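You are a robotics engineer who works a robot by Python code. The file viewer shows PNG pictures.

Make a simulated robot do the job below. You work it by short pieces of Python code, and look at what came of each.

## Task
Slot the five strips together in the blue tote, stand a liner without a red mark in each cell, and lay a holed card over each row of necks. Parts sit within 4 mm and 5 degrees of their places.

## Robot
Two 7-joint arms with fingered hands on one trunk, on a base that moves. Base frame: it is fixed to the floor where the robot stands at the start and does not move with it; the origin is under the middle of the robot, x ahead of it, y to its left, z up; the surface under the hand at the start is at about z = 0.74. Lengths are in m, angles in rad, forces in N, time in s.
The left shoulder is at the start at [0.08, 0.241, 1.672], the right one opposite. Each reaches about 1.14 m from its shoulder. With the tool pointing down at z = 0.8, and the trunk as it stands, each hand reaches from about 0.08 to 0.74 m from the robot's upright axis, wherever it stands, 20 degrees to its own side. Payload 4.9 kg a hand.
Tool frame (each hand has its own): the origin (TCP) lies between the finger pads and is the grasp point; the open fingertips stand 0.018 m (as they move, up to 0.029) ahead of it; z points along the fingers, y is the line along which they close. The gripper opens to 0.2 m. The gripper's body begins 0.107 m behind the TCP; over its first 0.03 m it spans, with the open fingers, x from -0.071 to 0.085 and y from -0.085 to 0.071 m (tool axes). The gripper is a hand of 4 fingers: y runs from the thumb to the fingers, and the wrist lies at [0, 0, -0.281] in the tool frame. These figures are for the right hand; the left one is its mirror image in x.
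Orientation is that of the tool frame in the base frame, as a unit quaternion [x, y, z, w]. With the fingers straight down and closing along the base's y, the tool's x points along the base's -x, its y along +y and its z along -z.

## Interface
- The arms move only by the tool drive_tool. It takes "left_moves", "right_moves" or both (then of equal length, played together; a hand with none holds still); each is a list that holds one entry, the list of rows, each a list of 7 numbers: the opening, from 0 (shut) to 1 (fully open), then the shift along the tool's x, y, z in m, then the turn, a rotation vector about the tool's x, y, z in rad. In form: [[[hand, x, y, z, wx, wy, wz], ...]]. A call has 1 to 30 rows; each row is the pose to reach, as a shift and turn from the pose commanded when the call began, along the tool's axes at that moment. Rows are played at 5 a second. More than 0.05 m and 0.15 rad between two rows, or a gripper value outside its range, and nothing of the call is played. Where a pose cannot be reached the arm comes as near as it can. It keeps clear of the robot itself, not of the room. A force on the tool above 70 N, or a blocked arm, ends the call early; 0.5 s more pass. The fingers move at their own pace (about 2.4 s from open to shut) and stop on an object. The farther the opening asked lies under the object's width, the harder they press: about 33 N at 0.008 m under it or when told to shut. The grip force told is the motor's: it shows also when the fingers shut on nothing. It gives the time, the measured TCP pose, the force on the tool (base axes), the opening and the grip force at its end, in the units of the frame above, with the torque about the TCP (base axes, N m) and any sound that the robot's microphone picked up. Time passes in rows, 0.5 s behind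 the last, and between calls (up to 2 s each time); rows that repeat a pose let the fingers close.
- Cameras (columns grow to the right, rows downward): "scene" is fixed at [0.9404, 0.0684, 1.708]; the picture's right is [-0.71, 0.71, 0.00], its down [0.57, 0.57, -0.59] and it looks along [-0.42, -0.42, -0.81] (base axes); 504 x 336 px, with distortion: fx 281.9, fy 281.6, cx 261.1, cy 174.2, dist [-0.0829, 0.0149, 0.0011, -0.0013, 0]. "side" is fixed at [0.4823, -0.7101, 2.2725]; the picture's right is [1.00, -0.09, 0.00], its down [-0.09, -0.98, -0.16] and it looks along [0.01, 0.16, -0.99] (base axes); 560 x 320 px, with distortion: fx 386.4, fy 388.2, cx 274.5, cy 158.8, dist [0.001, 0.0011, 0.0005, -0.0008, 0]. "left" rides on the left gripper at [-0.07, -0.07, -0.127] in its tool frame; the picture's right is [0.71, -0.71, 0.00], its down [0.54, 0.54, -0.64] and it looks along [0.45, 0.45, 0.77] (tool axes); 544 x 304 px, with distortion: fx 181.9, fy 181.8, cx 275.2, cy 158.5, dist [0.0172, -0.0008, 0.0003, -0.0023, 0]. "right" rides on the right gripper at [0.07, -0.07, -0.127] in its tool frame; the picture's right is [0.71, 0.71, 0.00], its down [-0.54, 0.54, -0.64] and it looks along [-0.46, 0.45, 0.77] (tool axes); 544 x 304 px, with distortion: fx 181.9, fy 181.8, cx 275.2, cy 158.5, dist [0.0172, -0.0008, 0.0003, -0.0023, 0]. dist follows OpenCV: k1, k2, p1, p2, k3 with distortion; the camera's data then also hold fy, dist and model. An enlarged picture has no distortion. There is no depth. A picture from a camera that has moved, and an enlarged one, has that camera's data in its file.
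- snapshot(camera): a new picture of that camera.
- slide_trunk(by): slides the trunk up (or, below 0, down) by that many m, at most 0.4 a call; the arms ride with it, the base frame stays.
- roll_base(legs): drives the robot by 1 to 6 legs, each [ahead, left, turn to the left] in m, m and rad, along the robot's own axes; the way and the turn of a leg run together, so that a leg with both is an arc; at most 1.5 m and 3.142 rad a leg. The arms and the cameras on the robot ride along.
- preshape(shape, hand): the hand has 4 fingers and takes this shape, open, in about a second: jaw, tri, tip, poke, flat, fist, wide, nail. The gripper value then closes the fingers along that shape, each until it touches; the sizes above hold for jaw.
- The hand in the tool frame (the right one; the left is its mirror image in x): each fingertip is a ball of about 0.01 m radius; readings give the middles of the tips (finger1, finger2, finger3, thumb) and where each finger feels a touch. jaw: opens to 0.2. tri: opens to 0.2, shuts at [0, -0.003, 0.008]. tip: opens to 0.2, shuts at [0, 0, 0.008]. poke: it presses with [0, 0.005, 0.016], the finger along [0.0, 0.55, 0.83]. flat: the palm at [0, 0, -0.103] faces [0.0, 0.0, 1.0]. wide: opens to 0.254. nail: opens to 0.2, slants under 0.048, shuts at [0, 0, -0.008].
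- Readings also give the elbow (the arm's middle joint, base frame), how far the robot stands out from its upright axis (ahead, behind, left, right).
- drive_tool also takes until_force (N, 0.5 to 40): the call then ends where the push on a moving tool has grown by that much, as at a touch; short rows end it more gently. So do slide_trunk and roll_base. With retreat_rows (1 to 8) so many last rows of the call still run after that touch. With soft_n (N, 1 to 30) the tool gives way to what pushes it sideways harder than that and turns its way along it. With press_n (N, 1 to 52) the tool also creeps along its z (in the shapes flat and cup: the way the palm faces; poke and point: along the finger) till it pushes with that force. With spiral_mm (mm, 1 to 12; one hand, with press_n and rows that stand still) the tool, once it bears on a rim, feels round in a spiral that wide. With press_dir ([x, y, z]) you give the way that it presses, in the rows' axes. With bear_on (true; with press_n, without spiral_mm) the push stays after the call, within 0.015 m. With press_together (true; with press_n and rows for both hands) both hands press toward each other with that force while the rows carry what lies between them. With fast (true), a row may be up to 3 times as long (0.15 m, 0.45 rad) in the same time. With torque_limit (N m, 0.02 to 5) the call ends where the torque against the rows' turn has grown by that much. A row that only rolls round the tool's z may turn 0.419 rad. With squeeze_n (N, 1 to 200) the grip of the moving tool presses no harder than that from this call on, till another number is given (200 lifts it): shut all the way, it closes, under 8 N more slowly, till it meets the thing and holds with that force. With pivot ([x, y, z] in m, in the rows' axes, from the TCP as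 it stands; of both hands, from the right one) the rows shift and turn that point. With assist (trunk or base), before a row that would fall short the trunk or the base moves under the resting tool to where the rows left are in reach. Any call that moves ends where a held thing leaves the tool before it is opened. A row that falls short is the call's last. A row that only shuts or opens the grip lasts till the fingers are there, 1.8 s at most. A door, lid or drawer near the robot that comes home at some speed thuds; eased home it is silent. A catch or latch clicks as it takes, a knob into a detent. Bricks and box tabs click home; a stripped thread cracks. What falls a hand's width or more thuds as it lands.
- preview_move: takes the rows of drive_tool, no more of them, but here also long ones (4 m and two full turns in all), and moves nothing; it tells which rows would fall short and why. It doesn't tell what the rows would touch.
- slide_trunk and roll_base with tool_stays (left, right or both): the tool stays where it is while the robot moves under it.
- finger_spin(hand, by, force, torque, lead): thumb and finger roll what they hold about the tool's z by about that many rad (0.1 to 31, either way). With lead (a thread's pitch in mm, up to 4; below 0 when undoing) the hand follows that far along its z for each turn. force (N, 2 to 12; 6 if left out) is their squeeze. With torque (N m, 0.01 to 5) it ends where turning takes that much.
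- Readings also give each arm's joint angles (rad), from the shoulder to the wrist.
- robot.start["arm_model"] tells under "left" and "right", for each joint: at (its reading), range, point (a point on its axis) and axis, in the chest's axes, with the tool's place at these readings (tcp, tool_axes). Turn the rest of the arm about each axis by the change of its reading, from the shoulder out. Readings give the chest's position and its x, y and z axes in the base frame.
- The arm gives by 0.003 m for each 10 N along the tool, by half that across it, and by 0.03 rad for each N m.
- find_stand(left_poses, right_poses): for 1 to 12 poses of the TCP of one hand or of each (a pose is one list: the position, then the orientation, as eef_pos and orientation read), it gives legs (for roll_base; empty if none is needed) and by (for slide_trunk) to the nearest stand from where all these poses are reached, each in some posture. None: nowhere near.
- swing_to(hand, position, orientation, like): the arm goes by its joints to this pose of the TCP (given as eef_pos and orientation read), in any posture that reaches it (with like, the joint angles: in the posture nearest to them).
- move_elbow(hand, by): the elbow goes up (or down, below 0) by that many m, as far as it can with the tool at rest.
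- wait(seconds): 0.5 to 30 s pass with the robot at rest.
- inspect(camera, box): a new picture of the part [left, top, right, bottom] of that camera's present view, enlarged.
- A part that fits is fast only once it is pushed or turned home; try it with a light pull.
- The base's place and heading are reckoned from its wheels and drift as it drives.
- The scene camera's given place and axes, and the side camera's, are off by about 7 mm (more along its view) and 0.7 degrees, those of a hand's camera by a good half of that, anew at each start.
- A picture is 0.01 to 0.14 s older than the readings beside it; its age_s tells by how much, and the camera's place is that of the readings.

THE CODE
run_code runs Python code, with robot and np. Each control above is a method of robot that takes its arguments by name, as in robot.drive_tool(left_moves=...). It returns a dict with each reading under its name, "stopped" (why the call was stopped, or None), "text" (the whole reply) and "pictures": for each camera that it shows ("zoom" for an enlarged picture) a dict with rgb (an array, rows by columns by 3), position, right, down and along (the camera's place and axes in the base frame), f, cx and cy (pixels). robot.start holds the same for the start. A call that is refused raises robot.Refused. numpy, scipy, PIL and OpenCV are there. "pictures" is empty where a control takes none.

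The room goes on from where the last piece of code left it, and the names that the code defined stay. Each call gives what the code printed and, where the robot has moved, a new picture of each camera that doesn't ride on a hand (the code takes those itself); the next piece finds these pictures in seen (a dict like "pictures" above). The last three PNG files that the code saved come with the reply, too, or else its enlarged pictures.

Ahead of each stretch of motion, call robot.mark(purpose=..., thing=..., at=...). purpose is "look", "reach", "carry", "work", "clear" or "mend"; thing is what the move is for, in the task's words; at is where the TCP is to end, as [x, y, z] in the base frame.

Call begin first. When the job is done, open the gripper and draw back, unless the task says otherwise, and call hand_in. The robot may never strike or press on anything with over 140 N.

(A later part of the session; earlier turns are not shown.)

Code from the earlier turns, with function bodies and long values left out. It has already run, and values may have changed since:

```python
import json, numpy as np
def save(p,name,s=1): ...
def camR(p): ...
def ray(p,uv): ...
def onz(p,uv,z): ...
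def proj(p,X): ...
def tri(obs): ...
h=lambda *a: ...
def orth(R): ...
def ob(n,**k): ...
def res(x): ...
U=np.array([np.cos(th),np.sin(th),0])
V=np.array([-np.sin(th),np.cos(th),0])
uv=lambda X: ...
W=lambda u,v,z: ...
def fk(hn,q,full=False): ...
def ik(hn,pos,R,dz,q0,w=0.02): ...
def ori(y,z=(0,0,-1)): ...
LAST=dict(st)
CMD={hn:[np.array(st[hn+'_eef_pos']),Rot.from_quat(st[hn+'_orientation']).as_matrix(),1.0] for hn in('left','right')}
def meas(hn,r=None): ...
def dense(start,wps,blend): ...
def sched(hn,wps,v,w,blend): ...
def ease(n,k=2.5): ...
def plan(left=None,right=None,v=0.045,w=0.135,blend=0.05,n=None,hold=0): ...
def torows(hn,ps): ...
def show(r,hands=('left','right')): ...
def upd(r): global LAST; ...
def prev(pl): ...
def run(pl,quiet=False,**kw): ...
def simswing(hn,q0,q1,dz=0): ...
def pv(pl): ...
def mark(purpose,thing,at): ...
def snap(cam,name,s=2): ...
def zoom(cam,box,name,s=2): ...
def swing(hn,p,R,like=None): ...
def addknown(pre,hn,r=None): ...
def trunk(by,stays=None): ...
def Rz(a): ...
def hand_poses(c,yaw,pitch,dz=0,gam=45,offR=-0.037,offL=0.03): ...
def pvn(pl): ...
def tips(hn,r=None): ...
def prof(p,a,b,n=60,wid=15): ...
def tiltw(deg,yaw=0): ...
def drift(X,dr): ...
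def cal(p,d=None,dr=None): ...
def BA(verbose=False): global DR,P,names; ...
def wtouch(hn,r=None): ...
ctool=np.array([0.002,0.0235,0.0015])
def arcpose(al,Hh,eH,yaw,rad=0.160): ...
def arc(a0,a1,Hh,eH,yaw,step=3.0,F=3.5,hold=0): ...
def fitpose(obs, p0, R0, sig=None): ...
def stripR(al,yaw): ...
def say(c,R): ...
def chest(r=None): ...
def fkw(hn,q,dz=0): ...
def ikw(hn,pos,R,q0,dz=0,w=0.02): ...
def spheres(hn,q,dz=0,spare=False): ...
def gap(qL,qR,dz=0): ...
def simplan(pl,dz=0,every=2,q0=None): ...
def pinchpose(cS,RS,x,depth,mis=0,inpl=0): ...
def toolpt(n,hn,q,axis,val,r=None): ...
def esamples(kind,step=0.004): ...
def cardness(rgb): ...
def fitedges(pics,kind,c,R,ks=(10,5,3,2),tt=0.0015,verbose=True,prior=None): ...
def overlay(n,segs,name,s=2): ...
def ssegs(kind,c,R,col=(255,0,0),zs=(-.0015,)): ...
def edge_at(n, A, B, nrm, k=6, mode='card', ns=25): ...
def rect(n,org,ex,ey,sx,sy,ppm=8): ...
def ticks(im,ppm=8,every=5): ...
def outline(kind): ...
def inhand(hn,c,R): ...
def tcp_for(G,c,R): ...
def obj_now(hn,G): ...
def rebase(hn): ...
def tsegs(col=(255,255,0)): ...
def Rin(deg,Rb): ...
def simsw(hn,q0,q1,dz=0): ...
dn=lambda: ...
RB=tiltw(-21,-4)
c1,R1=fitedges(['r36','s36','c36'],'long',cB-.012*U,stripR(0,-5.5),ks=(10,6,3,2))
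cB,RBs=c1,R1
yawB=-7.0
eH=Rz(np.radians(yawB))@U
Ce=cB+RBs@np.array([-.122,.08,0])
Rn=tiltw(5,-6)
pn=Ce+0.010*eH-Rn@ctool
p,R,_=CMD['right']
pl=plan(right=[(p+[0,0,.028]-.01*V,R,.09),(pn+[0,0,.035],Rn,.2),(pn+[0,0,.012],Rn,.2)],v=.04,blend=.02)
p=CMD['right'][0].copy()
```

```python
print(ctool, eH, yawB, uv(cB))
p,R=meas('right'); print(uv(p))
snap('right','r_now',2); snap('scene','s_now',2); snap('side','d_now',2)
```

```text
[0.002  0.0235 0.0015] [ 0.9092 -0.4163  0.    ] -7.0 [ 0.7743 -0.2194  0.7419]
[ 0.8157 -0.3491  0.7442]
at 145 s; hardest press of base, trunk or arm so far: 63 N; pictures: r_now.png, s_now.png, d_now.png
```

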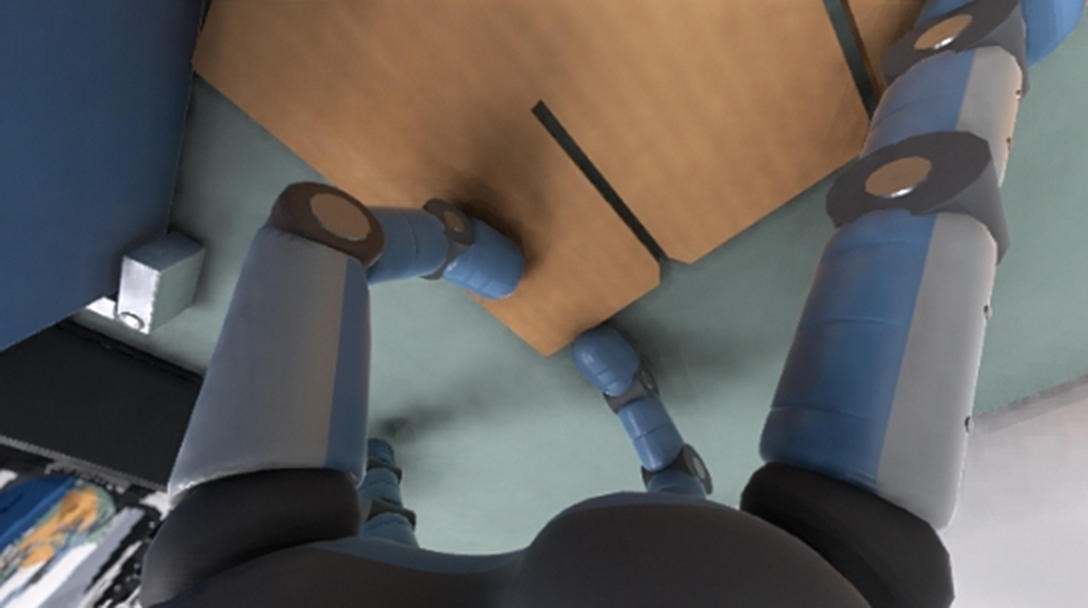

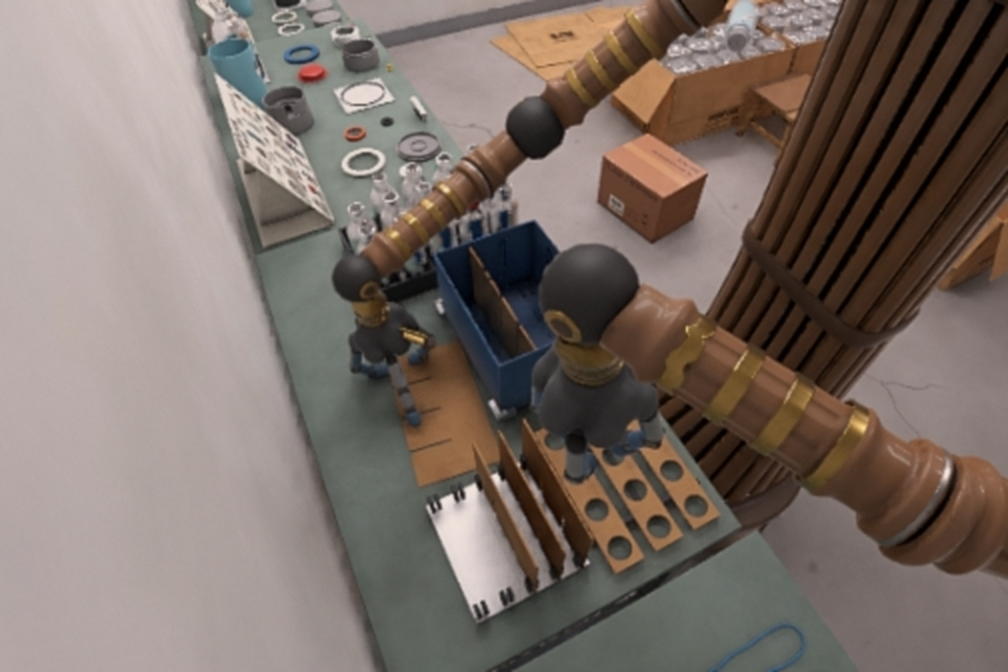

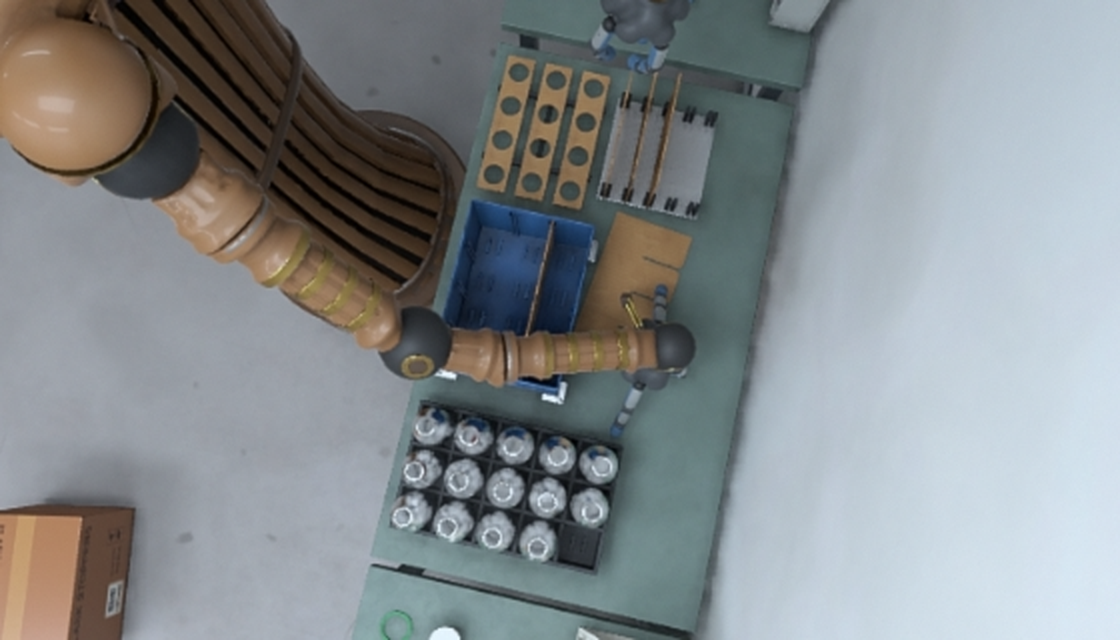

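```python
print(uv(CMD['right'][0]), LAST['right_force'] if 'right_force' in LAST else list(LAST.keys()))
```

```text
[ 0.8157 -0.3491  0.7442] ['stopped', 'text', 'time', 'left_eef_pos', 'left_orientation', 'left_ft_force', 'left_moment', 'left_width', 'left_grip_force', 'left_shape', 'left_fingertips', 'left_joint angles', 'left_elbow', 'right_eef_pos', 'right_orientation', 'right_ft_force', 'right_moment', 'right_width', 'right_grip_force', 'right_shape', 'right_fingertips', 'right_touch', 'right_joint angles', 'right_elbow', "right joints allow a turn about the tool's z of", 'trunk travel left (down, up)', 'robot x, y, heading', 'stands out', 'chest position', 'chest axes', 'hardest press of base, trunk or arm so far', 'stops so far', 'stopped in row 7 (right hand)', 'pictures']
at 145 s; hardest press of base, trunk or arm so far: 63 N; pictures: none, as the robot has not moved
```

```python
mark('work','second long strip',meas('right')[0]-0.004*eH)
rebase('right'); p0,R0=CMD['right'][:2]
ps=[[p0-eH*0.001*k,R0,0.2] for k in range(1,6)]
r=run({'right':ps},until_force=4.0); wtouch('right'); tips('right')
snap('right','r_now',2)
```

```text
t 146.3 stopped stopped in row 5 (right hand): the force on the tool changed by as much as was asked; the commanded pose now lies on the row's line, as far along as the tool got chest z 1.4535
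  right uvz [ 0.8147 -0.3497  0.7449] err [0. 0. 0.] rot [0. 0. 0.] F [ 4.1 -1.8  2. ] M [-0.01 -0.03 -0.02] w 0.0395 g 0.1 
     q [0.525, 0.759, -1.129, 0.932, 0.716, -1.447, 0.412] elbow [ 0.4437 -0.4509  1.1452]
  | right_touch: [-, [0.0021, 0.0257, 0.0011], -, -]
  | right joints allow a turn about the tool's z of: [2.793, -3.491]
  | hardest press of base, trunk or arm so far: 63 N
  | stops so far: 1, the hardest at 101 N
  | stopped in row 5 (right hand): the force on the tool changed by as much as was asked; the commanded pose now lies on the row's line, as far along as the tool got
   f 1 touch world [ 0.8403 -0.3503  0.7417] rel [-0.0062  0.0014 -0.0071]
   tips [[0.1436, -0.0002, -0.0114], [0.0013, 0.0314, -0.0065], [-0.1464, 0.0001, -0.0126], [-0.0003, -0.0301, -0.008]] touch [None, [0.0021, 0.0257, 0.0011], None, None]
at 146 s; hardest press of base, trunk or arm so far: 63 N; pictures: scene, side, r_now.png
```

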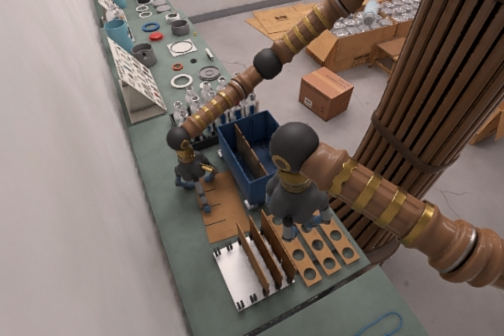

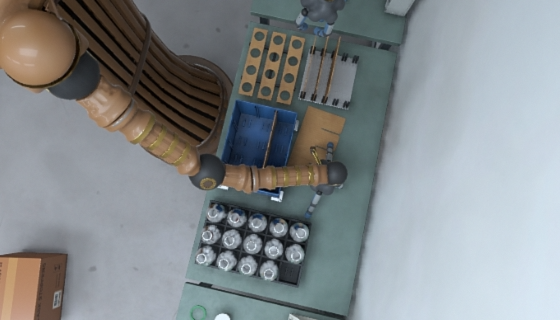

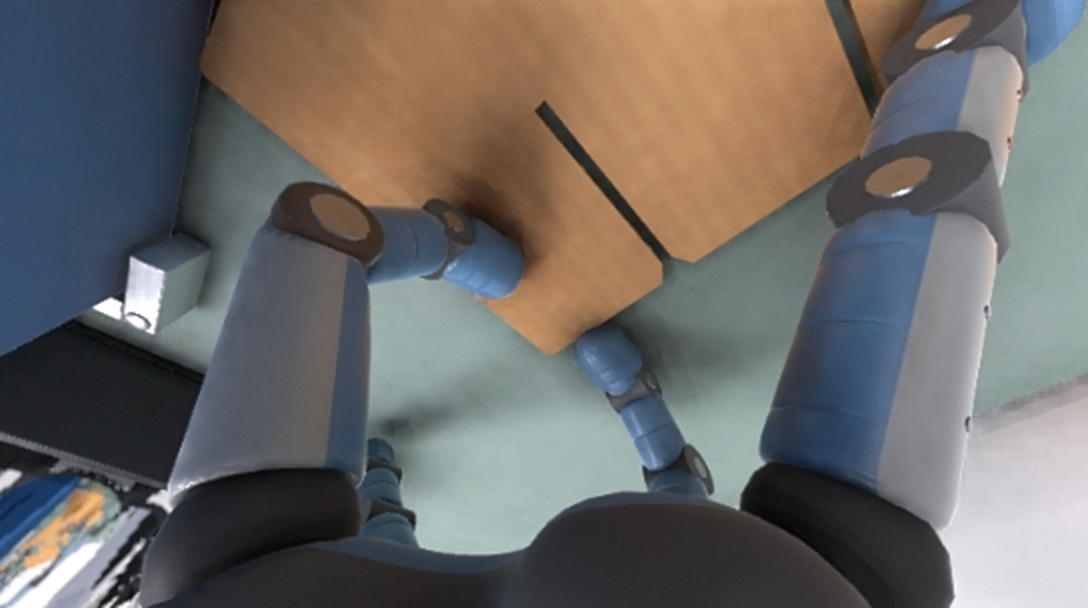

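```python
p,R=meas('right'); Hh=p+R@ctool-0.160*eH; print(uv(Hh))
pl={'right':[[*arcpose(a,Hh,eH,-6)[:2],0.2] for a in np.arange(0,70,4)]}
q=simplan(pl)
```

```text
[ 0.6793 -0.3307  0.7415]
0  r q=[ 0.51  0.77 -1.12  0.9   0.73 -1.44  0.39] e=0.000 el=[ 0.45 -0.44  1.14] gap 0.352
2  r q=[ 0.55  0.76 -1.13  0.98  0.72 -1.49  0.42] e=0.000 el=[ 0.45 -0.45  1.14] gap 0.352
4  r q=[ 0.59  0.76 -1.13  1.07  0.72 -1.55  0.44] e=0.000 el=[ 0.44 -0.46  1.14] gap 0.344
6  r q=[ 0.63  0.75 -1.14  1.16  0.71 -1.61  0.47] e=0.000 el=[ 0.43 -0.47  1.14] gap 0.332
8  r q=[ 0.62  0.77 -1.13  1.18  0.75 -1.69  0.48] e=0.000 el=[ 0.44 -0.47  1.14] gap 0.32
10  r q=[ 0.62  0.78 -1.12  1.19  0.79 -1.77  0.49] e=0.000 el=[ 0.44 -0.48  1.15] gap 0.31
12  r q=[ 0.62  0.79 -1.11  1.21  0.82 -1.85  0.5 ] e=0.000 el=[ 0.44 -0.48  1.15] gap 0.301
14  r q=[ 0.62  0.8  -1.1   1.22  0.86 -1.93  0.52] e=0.000 el=[ 0.44 -0.48  1.15] gap 0.294
16  r q=[ 0.63  0.8  -1.11  1.24  0.9  -2.    0.54] e=0.000 el=[ 0.44 -0.48  1.15] gap 0.287
17  r q=[ 0.65  0.83 -1.18  1.25  0.99 -2.    0.58] e=0.000 el=[ 0.45 -0.49  1.16] gap 0.285
at 146 s; hardest press of base, trunk or arm so far: 63 N; pictures: none, as the robot has not moved
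```

```python
mark('work','second long strip',arcpose(64,Hh,eH,-6)[0])
r=arc(0,11,Hh,eH,-6,step=2.0)
snap('right','r_now',2); zoom('scene',[170,140,290,260],'s_now',2)
```

```text
t 148.2 stopped None chest z 1.4535
  right uvz [ 0.8128 -0.3497  0.7723] err [0. 0. 0.] rot [0. 0. 0.] F [ 4.7 -0.1  1.1] M [-0.01 -0.03  0.  ] w 0.0399 g 0.0 
     q [0.555, 0.761, -1.121, 1.014, 0.714, -1.52, 0.429] elbow [ 0.441  -0.4584  1.1406]
  | right_touch: [-, [0.0056, 0.0244, 0.0018], -, -]
  | right joints allow a turn about the tool's z of: [2.793, -3.491]
  | hardest press of base, trunk or arm so far: 63 N
  | stops so far: 1, the hardest at 101 N
   f 1 touch world [ 0.8374 -0.3467  0.7683] rel [-0.0055  0.0059 -0.0095]
   radius 0.16039782549190912 angle 9.755899151704346 side -0.00018801557964512997
at 148 s; hardest press of base, trunk or arm so far: 63 N; pictures: scene, side, r_now.png, s_now.png
```

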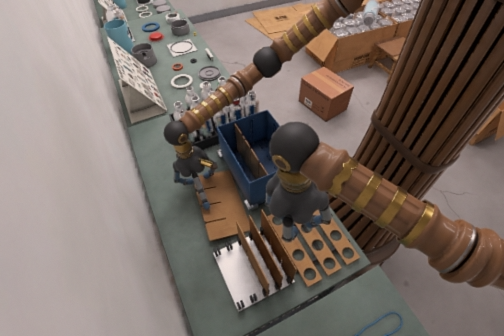

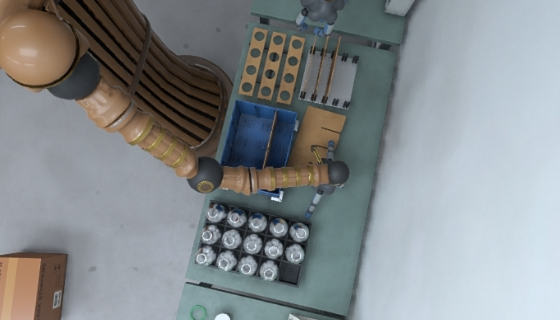

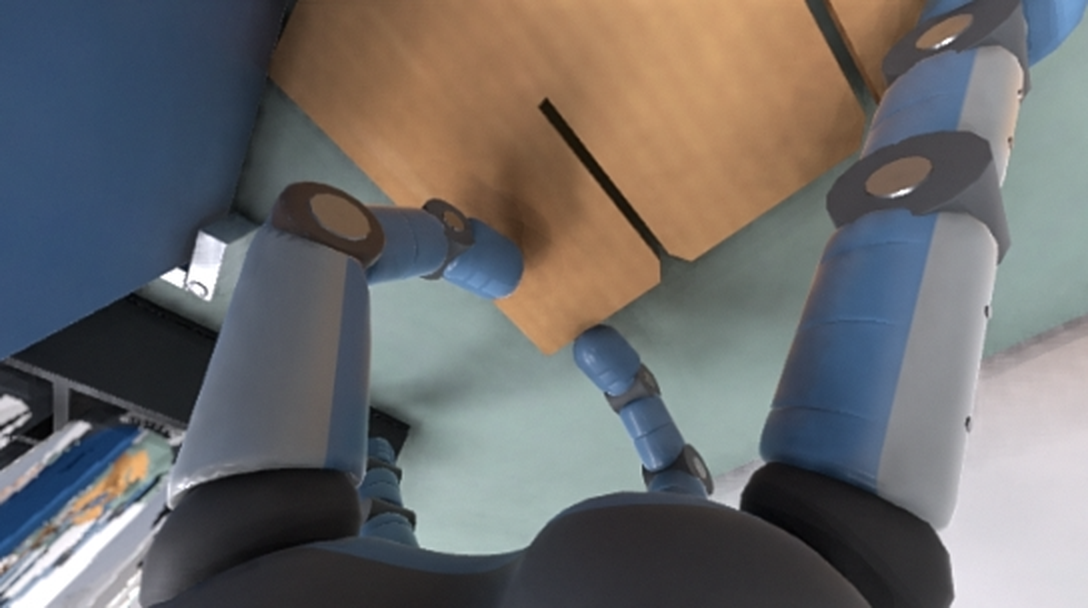

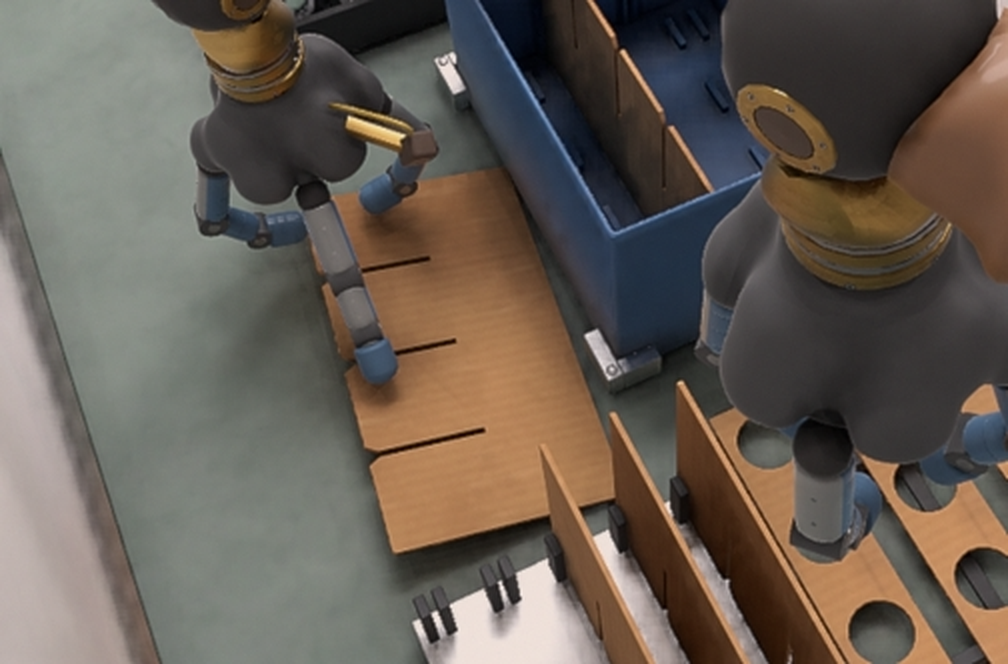

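```python
r=arc(11,32,Hh,eH,-6,step=3.5,F=4)
p,R=meas('right'); c=p+R@ctool-Hh
if abs(np.hypot(c@eH,c[2])-0.160)<0.004 and not r['stopped']:
    r=arc(32,51,Hh,eH,-6,step=3.5,F=4)
snap('right','r_now',2); zoom('scene',[170,140,290,260],'s_now',2)
```

```text
t 150.1 stopped None chest z 1.4536
  right uvz [ 0.7941 -0.3478  0.8299] err [0. 0. 0.] rot [0. 0. 0.] F [ 5.1 -0.1  2.7] M [-0.01 -0.04  0.  ] w 0.0394 g 0.0 
     q [0.611, 0.761, -1.107, 1.178, 0.728, -1.7, 0.475] elbow [ 0.4346 -0.4746  1.1426]
  | right_touch: [-, [0.0037, 0.0201, -0.0019], -, -]
  | right joints allow a turn about the tool's z of: [2.793, -3.665]
  | hardest press of base, trunk or arm so far: 63 N
  | stops so far: 1, the hardest at 101 N
   f 1 touch world [ 0.8146 -0.3463  0.8289] rel [-0.008   0.0046 -0.0076]
   radius 0.16232182817659827 angle 31.014499692173807 side -0.0006059433528069404
t 152.0 stopped None chest z 1.4536
  right uvz [ 0.7614 -0.3441  0.8736] err [0. 0. 0.] rot [0. 0. 0.] F [1.2 0.4 1.4] M [-0.02 -0.04 -0.06] w 0.0395 g 0.0 
     q [0.6, 0.785, -1.07, 1.208, 0.812, -1.897, 0.499] elbow [ 0.4408 -0.4764  1.1498]
  | right_touch: [-, [0.0053, 0.0232, 0.001], -, -]
  | right joints allow a turn about the tool's z of: [2.618, -3.665]
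  | hardest press of base, trunk or arm so far: 63 N
  | stops so far: 1, the hardest at 101 N
   f 1 touch world [ 0.7837 -0.3411  0.8658] rel [-0.007   0.0065 -0.0064]
   radius 0.1624133352704737 angle 49.66308574857379 side -0.0008718647514523595
at 152 s; hardest press of base, trunk or arm so far: 63 N; pictures: scene, side, r_now.png, s_now.png
```

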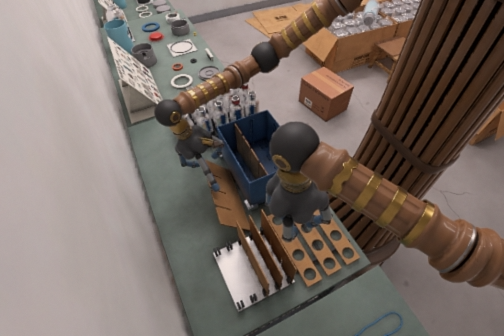

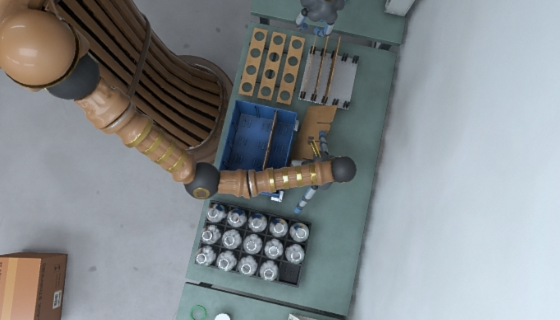

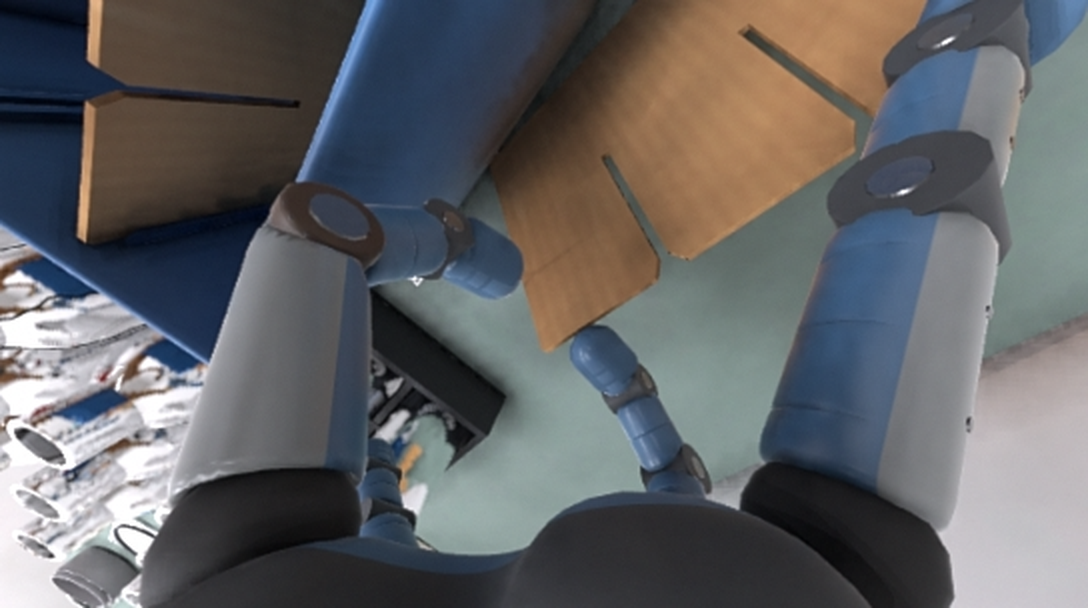

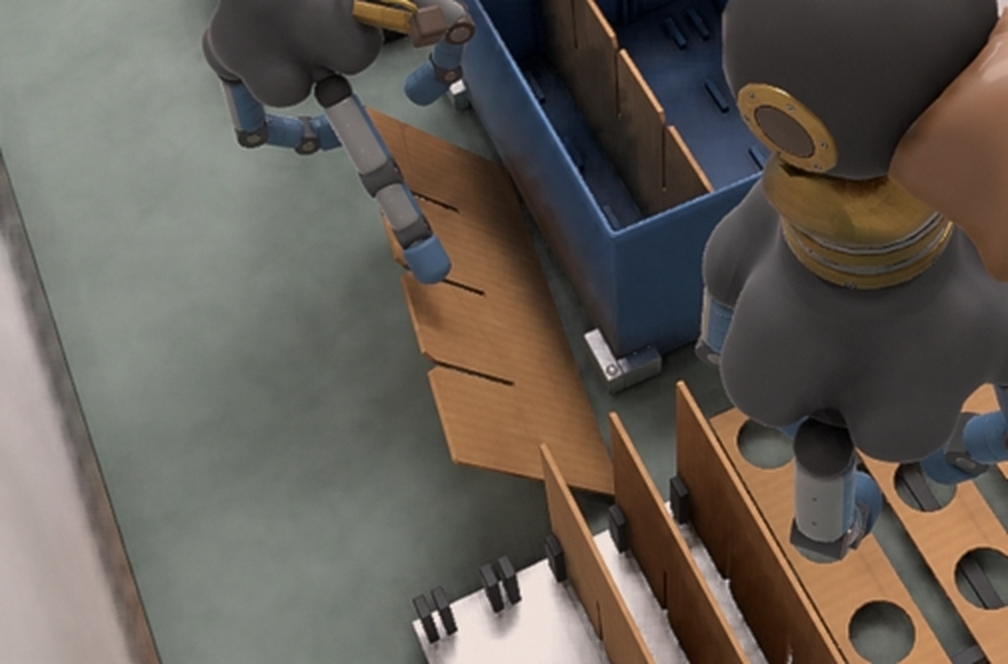

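```python
r=arc(51,67,Hh,eH,-6,step=3.2,F=4)
snap('right','r_now',2); zoom('scene',[170,140,290,260],'s_now',2); zoom('side',[270,90,360,200],'d_now',2); snap('left','l_now',0)
```

```text
t 153.6 stopped None chest z 1.4536
  right uvz [ 0.7251 -0.3386  0.8993] err [0. 0. 0.] rot [0. 0. 0.] F [2.  1.2 3.3] M [ 0.02 -0.13  0.02] w 0.039 g 0.0 
     q [0.609, 0.785, -1.066, 1.243, 0.888, -2.039, 0.543] elbow [ 0.4413 -0.4787  1.15  ]
  | right_touch: [-, [0.0012, 0.0239, 0.0019], -, -]
  | right joints allow a turn about the tool's z of: [2.443, -3.665]
  | hardest press of base, trunk or arm so far: 63 N
  | stops so far: 1, the hardest at 101 N
   f 1 touch world [ 0.7461 -0.3396  0.8876] rel [-0.0092  0.0022 -0.007 ]
   radius 0.16134764930285794 angle 65.38873029174248 side 7.880219398014886e-05
at 154 s; hardest press of base, trunk or arm so far: 63 N; pictures: scene, side, r_now.png, s_now.png, d_now.png
```

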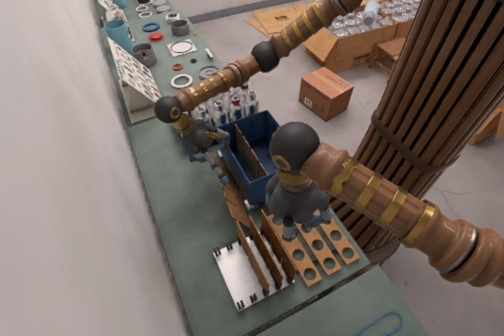

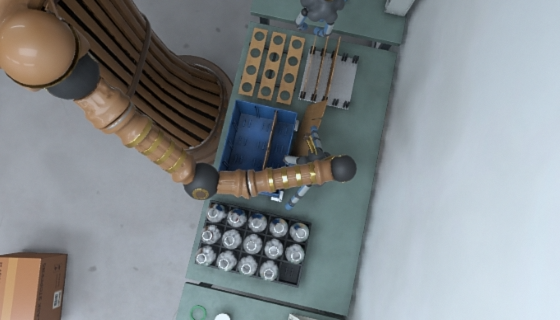

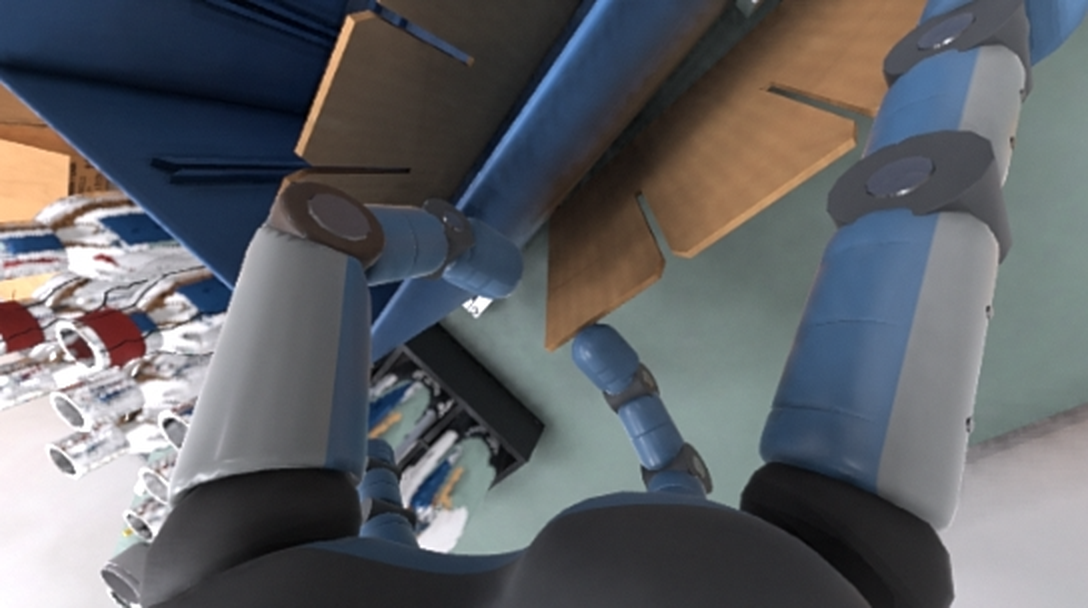

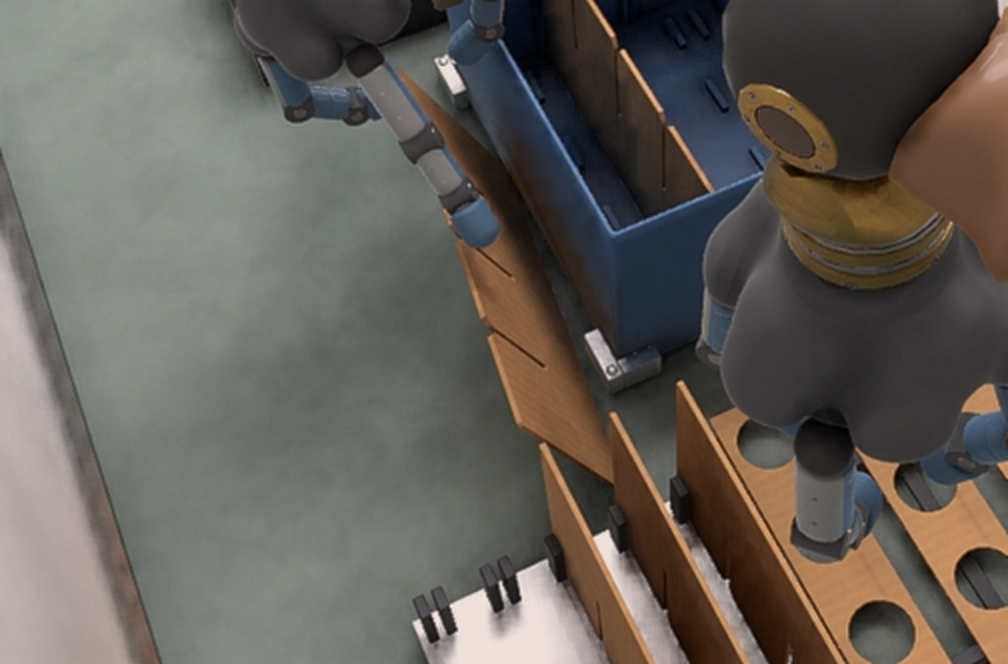

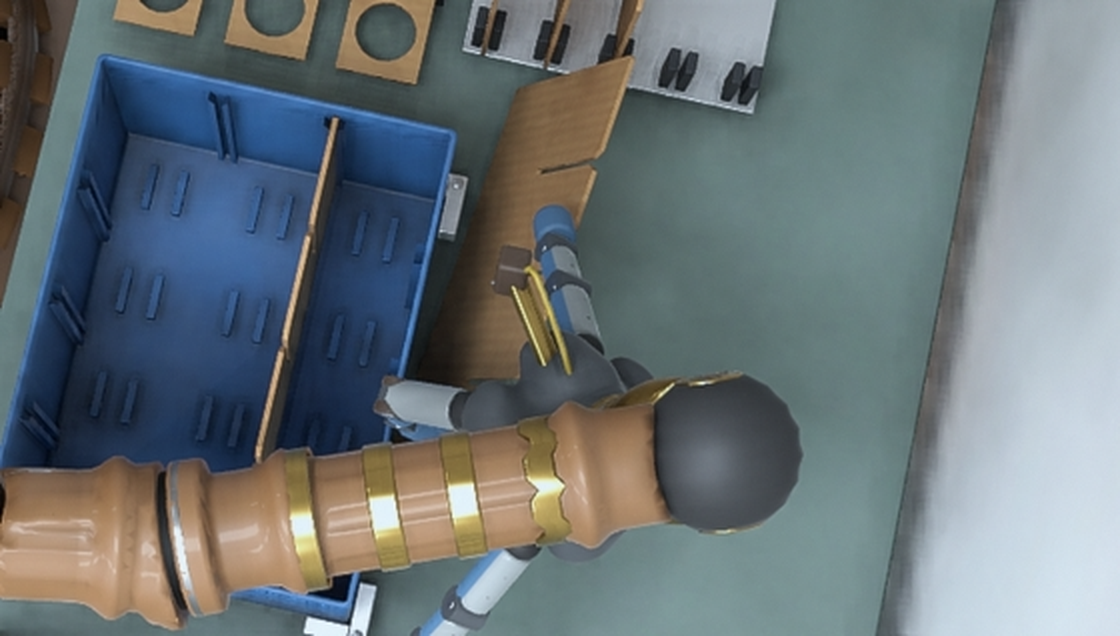

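```python
RS=stripR(65.4,-8); p,R=meas('right'); 
corner=W(0.6783,-0.3557,0.7415)
cS=corner+0.148*RS[:,0]+0.08*RS[:,1]
cS,RS=fitedges(['r_now','s_now','d_now'],'long',cS,RS,ks=(10,5,3,2)); say(cS,RS)
for n in ['r_now','s_now','d_now']: overlay(n,ssegs('long',cS,RS),'o_'+n)
pP,RP=pinchpose(cS,RS,0.093,0.021,6,5); print(uv(pP)); 
pre=pP-RP[:,2]*0.06
pl=plan(left=[(pre+np.array([0,0,0.02]),RP,0.2),(pP,RP,0.2)])
q=simplan(pl); print(pvn(pl))
```

```text
edge pts {'r_now': 133, 's_now': 163, 'd_now': 99} median px 0.25
centre [ 0.7265 -0.2133  0.8141] yaw -6.68 in-plane 0.09 raised 66.58
[ 0.7629 -0.1234  0.8756]
0  l q=[ 0.79  1.33 -1.56  1.91  1.47 -1.73  0.26] e=0.000 el=[0.48 0.45 1.34] gap 0.265
2  l q=[ 0.65  1.29 -1.57  1.74  1.46 -1.7   0.23] e=0.000 el=[0.52 0.39 1.33] gap 0.201
4  l q=[ 0.47  1.25 -1.57  1.5   1.46 -1.65  0.16] e=0.000 el=[0.55 0.32 1.31] gap 0.135
6  l q=[ 0.27  1.22 -1.54  1.2   1.48 -1.61  0.05] e=0.000 el=[0.57 0.24 1.3 ] gap 0.081
8  l q=[ 0.11  1.17 -1.54  0.93  1.49 -1.53 -0.07] e=0.000 el=[0.56 0.17 1.28] gap 0.053
10  l q=[ 0.09  1.13 -1.55  0.89  1.47 -1.49 -0.09] e=0.000 el=[0.56 0.16 1.26] gap 0.051
every row is in reach
at 154 s; hardest press of base, trunk or arm so far: 63 N; pictures: scene, side, o_r_now.png, o_s_now.png, o_d_now.png
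```

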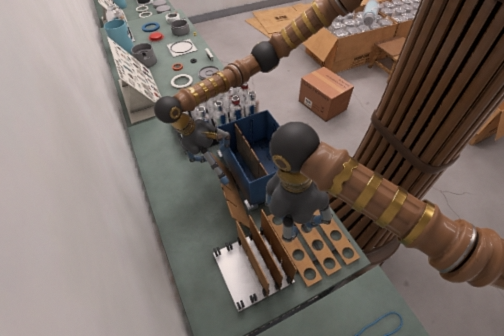

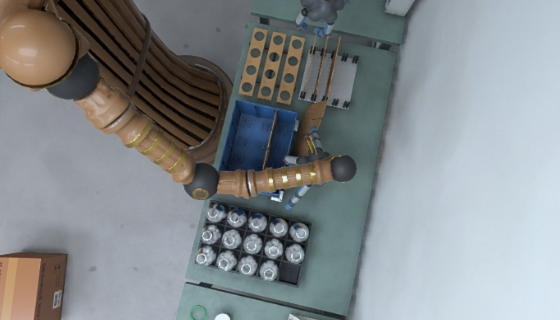

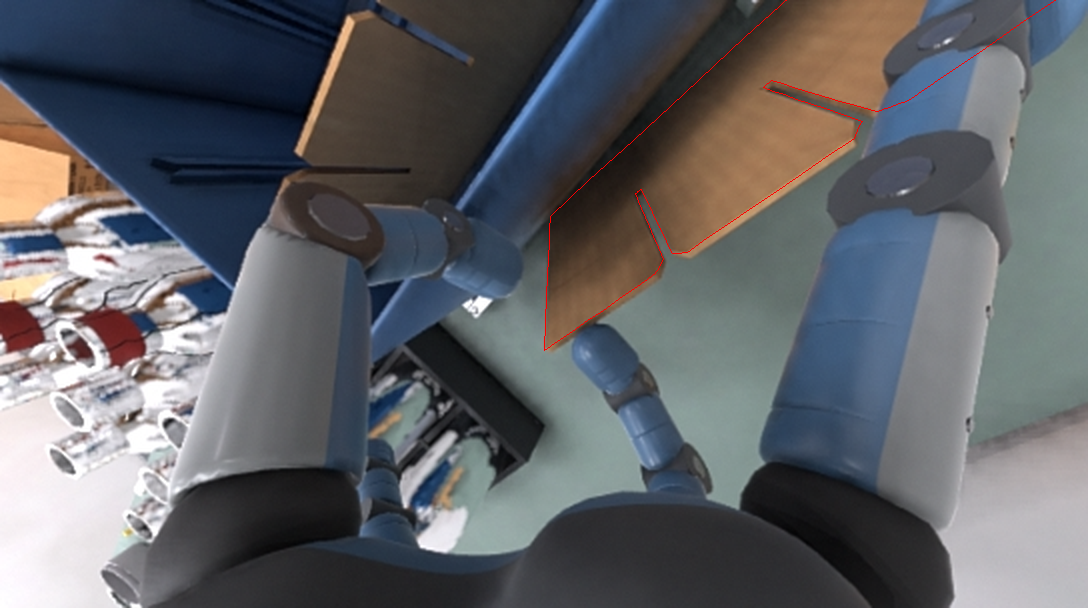

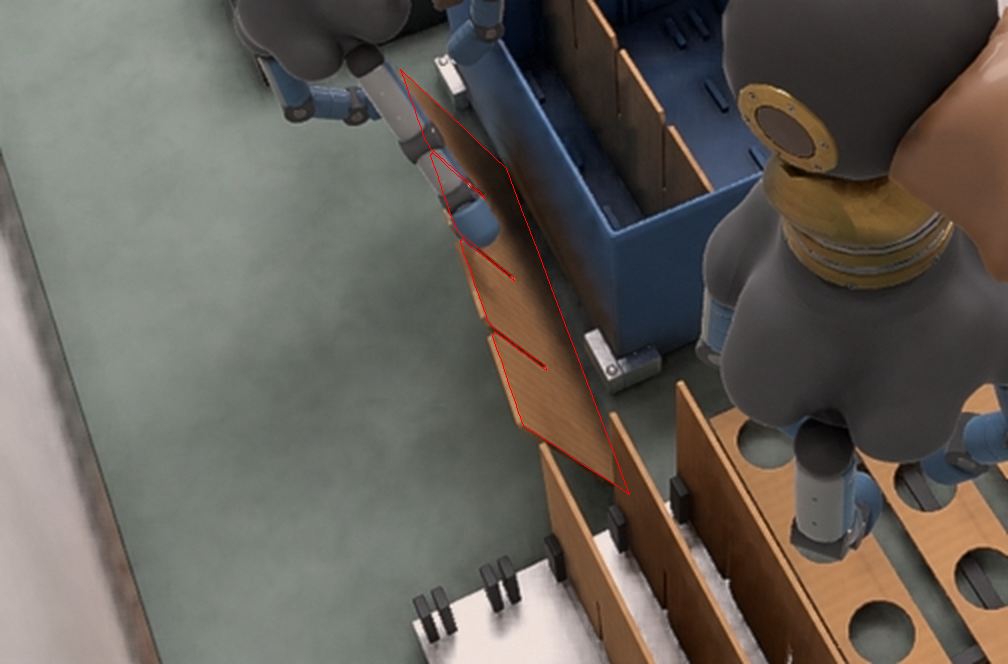

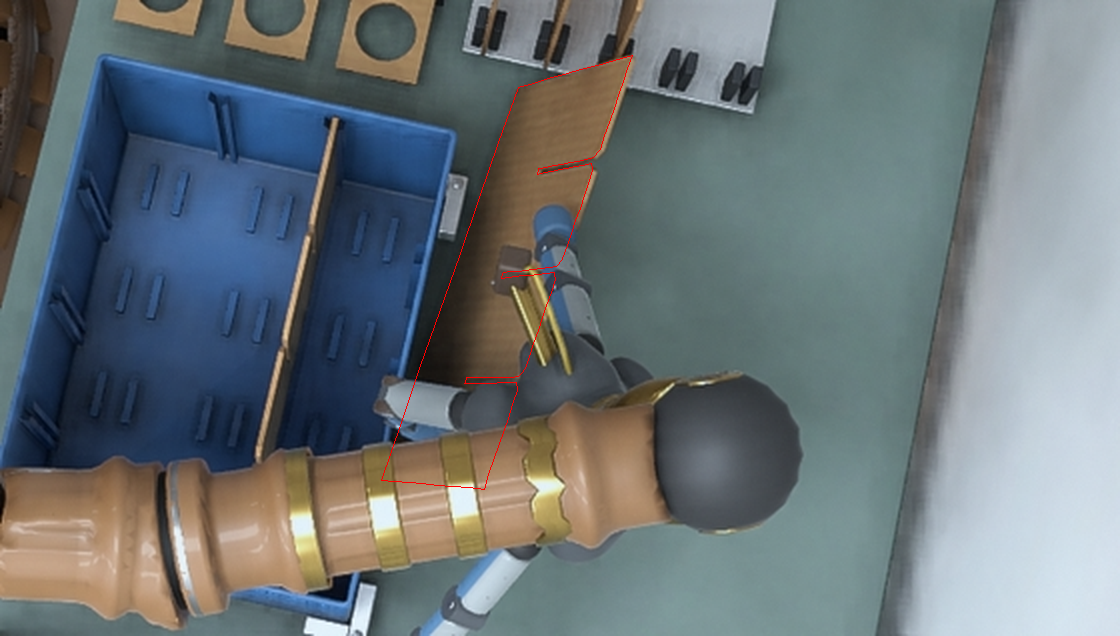

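```python
mark('reach','second long strip',pP)
pre=pP-RP[:,2]*0.035
pl=plan(left=[(pP-RP[:,2]*0.10+0.015*V,RP,0.2),(pre,RP,0.2)])
r=run(pl)
if not r['stopped']:
    pl=plan(left=[(pP,RP,0.2)],v=0.012)
    r=run(pl,until_force=3.0); wtouch('left'); wtouch('right'); show(r,('right',))
snap('left','l_now',2); zoom('scene',[170,140,290,260],'s_now',2); snap('right','r_now',2)
```

```text
t 156.2 stopped None chest z 1.454
  left uvz [ 0.7761 -0.1225  0.9073] err [ 0.0024 -0.0009 -0.0015] rot [ 0.0072 -0.0071  0.0087] F [ 0.1 -0.3  0.4] M [-0.01 -0.   -0.01] w 0.0398 g 0.2 
     q [0.115, 1.159, -1.525, 0.941, 1.464, -1.534, -0.059] elbow [0.558  0.1672 1.2775]
  | right_touch: [-, [0.0024, 0.0228, 0.0009], -, -]
  | left joints allow a turn about the tool's z of: [2.793, -3.142]
  | hardest press of base, trunk or arm so far: 63 N
  | stops so far: 1, the hardest at 101 N
t 158.9 stopped None chest z 1.454
  left uvz [ 0.7655 -0.1227  0.8757] err [0.0026 0.0007 0.0001] rot [ 0.0072 -0.0071  0.0087] F [ 0.7 -0.4  0.6] M [-0.03  0.    0.02] w 0.0398 g 0.0 
     q [0.112, 1.115, -1.531, 0.927, 1.433, -1.499, -0.068] elbow [0.5516 0.1669 1.2595]
  | right_touch: [-, [0.0029, 0.0239, 0.0018], -, -]
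  | left joints allow a turn about the tool's z of: [2.793, -3.142]
  | hardest press of base, trunk or arm so far: 63 N
  | stops so far: 1, the hardest at 101 N
   f 1 touch world [ 0.7452 -0.3383  0.8884] rel [-0.0086  0.004  -0.0063]
t 158.9 stopped None chest z 1.454
  right uvz [ 0.724  -0.3391  0.9   ] err [-0.0011 -0.0005  0.0007] rot [0.0018 0.0016 0.0025] F [1.6 0.8 3.7] M [-0.   -0.12  0.02] w 0.0402 g 0.2 
     q [0.627, 0.806, -1.115, 1.246, 0.932, -2.018, 0.562] elbow [ 0.444  -0.4851  1.157 ]
  | right_touch: [-, [0.0029, 0.0239, 0.0018], -, -]
  | left joints allow a turn about the tool's z of: [2.793, -3.142]
  | hardest press of base, trunk or arm so far: 63 N
  | stops so far: 1, the hardest at 101 N
at 159 s; hardest press of base, trunk or arm so far: 63 N; pictures: scene, side, l_now.png, s_now.png, r_now.png
```

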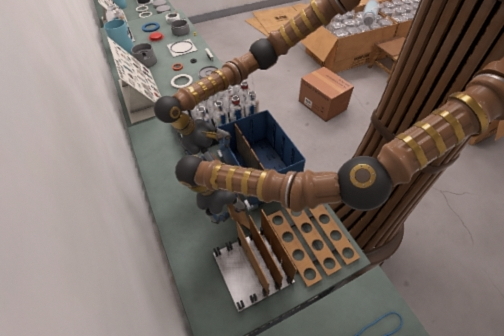

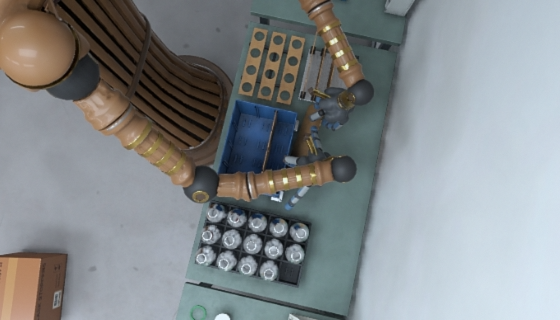

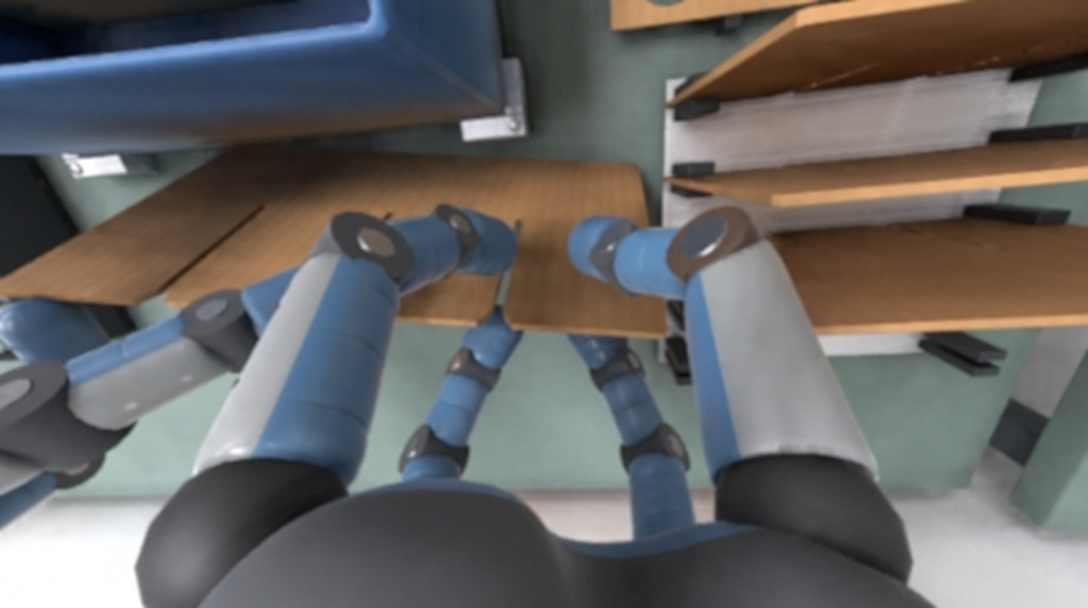

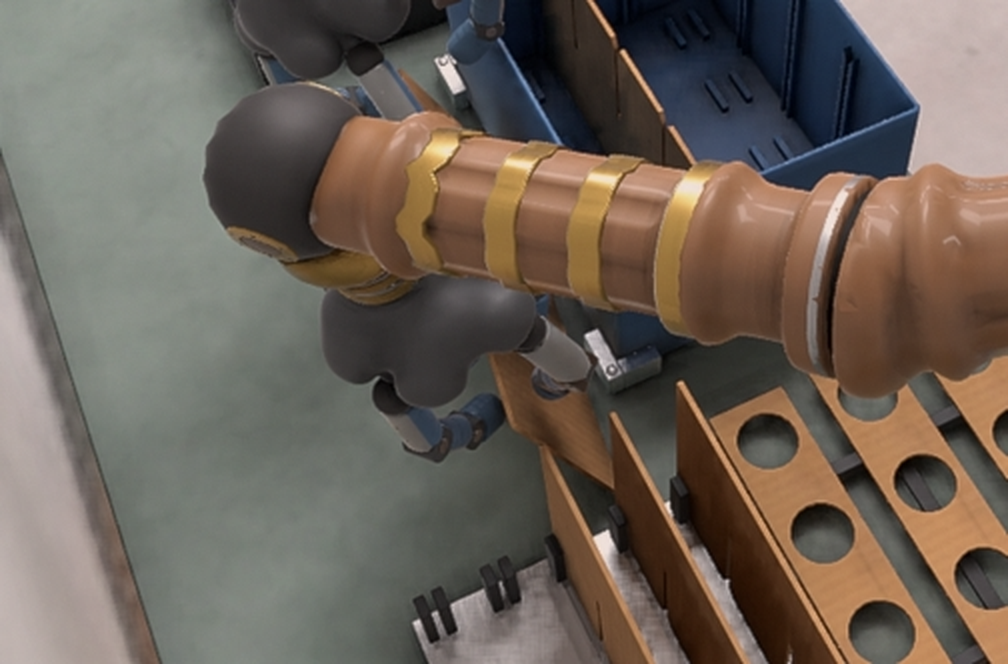

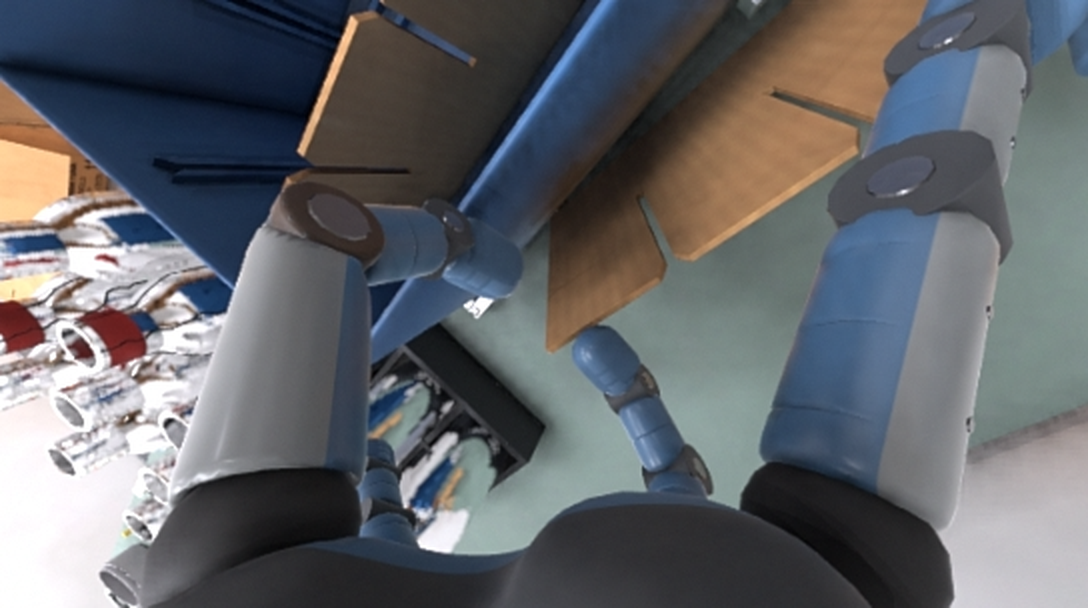

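```python
p,R=meas('left'); tipc=p+R[:,2]*0.0075; loc=RS.T@(tipc-cS); print('tip centre in strip frame',loc.round(4))
d=RS[:,0]*(0.096-loc[0])-RS[:,2]*loc[2]
p0=CMD['left'][0]; R0=CMD['left'][1]
mark('reach','second long strip',p+d)
ps=[[p0+d*0.6,R0,0.16],[p0+d,R0,0.11],[p0+d,R0,0.0],[p0+d,R0,0.0]]
r=run({'left':ps},squeeze_n=25); tips('left'); wtouch('left'); show(r,('right',))
snap('left','l_now',2); snap('right','r_now',0); zoom('side',[270,90,360,200],'d_now',0)
```

```text
tip centre in strip frame [0.094  0.0601 0.0023]
t 160.9 stopped None chest z 1.4519
  left uvz [ 0.762  -0.12    0.8772] err [0.0009 0.0011 0.0007] rot [ 0.0055 -0.0081  0.009 ] F [-0.2  2.2  0.2] M [ 0.05  0.03 -0.07] w 0.01 g 25.5 
     q [0.126, 1.129, -1.56, 0.948, 1.457, -1.491, -0.058] elbow [0.5551 0.1724 1.2644]
  | left_mean force: [-0.15, 0.61, -0.02]
  | left_touch: [[-0.0063, 0.0025, 0.0083], [-0.005, 0.0103, 0.0056], [0.008, -0.0034, 0.0072], [0.0018, -0.006, 0.0083]]
  | right_mean force: [2.2, -0.7, 4.54]
  | right_touch: [-, [0.0041, 0.023, 0.0024], -, -]
  | left joints allow a turn about the tool's z of: [2.793, -3.142]
  | hardest press of base, trunk or arm so far: 63 N
  | stops so far: 1, the hardest at 101 N
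   tips [[-0.0113, 0.0002, 0.0084], [-0.0005, 0.016, 0.0058], [0.0139, 0.0003, 0.0079], [-0.0003, -0.0123, 0.0071]] touch [[-0.0063, 0.0025, 0.0083], [-0.005, 0.0103, 0.0056], [0.008, -0.0034, 0.0072], [0.0018, -0.006, 0.0083]]
   f 0 touch world [ 0.7564 -0.1263  0.8705] rel [ 0.0051  0.0014 -0.0016]
   f 1 touch world [ 0.763  -0.1314  0.8716] rel [-0.0067  0.0016  0.0022]
   f 2 touch world [ 0.7636 -0.1127  0.8688] rel [-0.0064 -0.0008  0.0028]
   f 3 touch world [ 0.7571 -0.1146  0.8697] rel [ 0.005  -0.0036 -0.0027]
t 160.9 stopped None chest z 1.4519
  right uvz [ 0.7244 -0.3392  0.9003] err [-0.0008 -0.0006  0.001 ] rot [ 0.0012  0.0015 -0.0002] F [ 2.7 -1.   5.7] M [ 0.   -0.15 -0.02] w 0.0395 g 0.1 
     q [0.628, 0.806, -1.115, 1.248, 0.934, -2.019, 0.564] elbow [ 0.438  -0.4872  1.159 ]
  | left_mean force: [-0.15, 0.61, -0.02]
  | left_touch: [[-0.0063, 0.0025, 0.0083], [-0.005, 0.0103, 0.0056], [0.008, -0.0034, 0.0072], [0.0018, -0.006, 0.0083]]
  | right_mean force: [2.2, -0.7, 4.54]
  | right_touch: [-, [0.0041, 0.023, 0.0024], -, -]
  | left joints allow a turn about the tool's z of: [2.793, -3.142]
  | hardest press of base, trunk or arm so far: 63 N
  | stops so far: 1, the hardest at 101 N
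at 161 s; hardest press of base, trunk or arm so far: 63 N; pictures: scene, side, l_now.png
```

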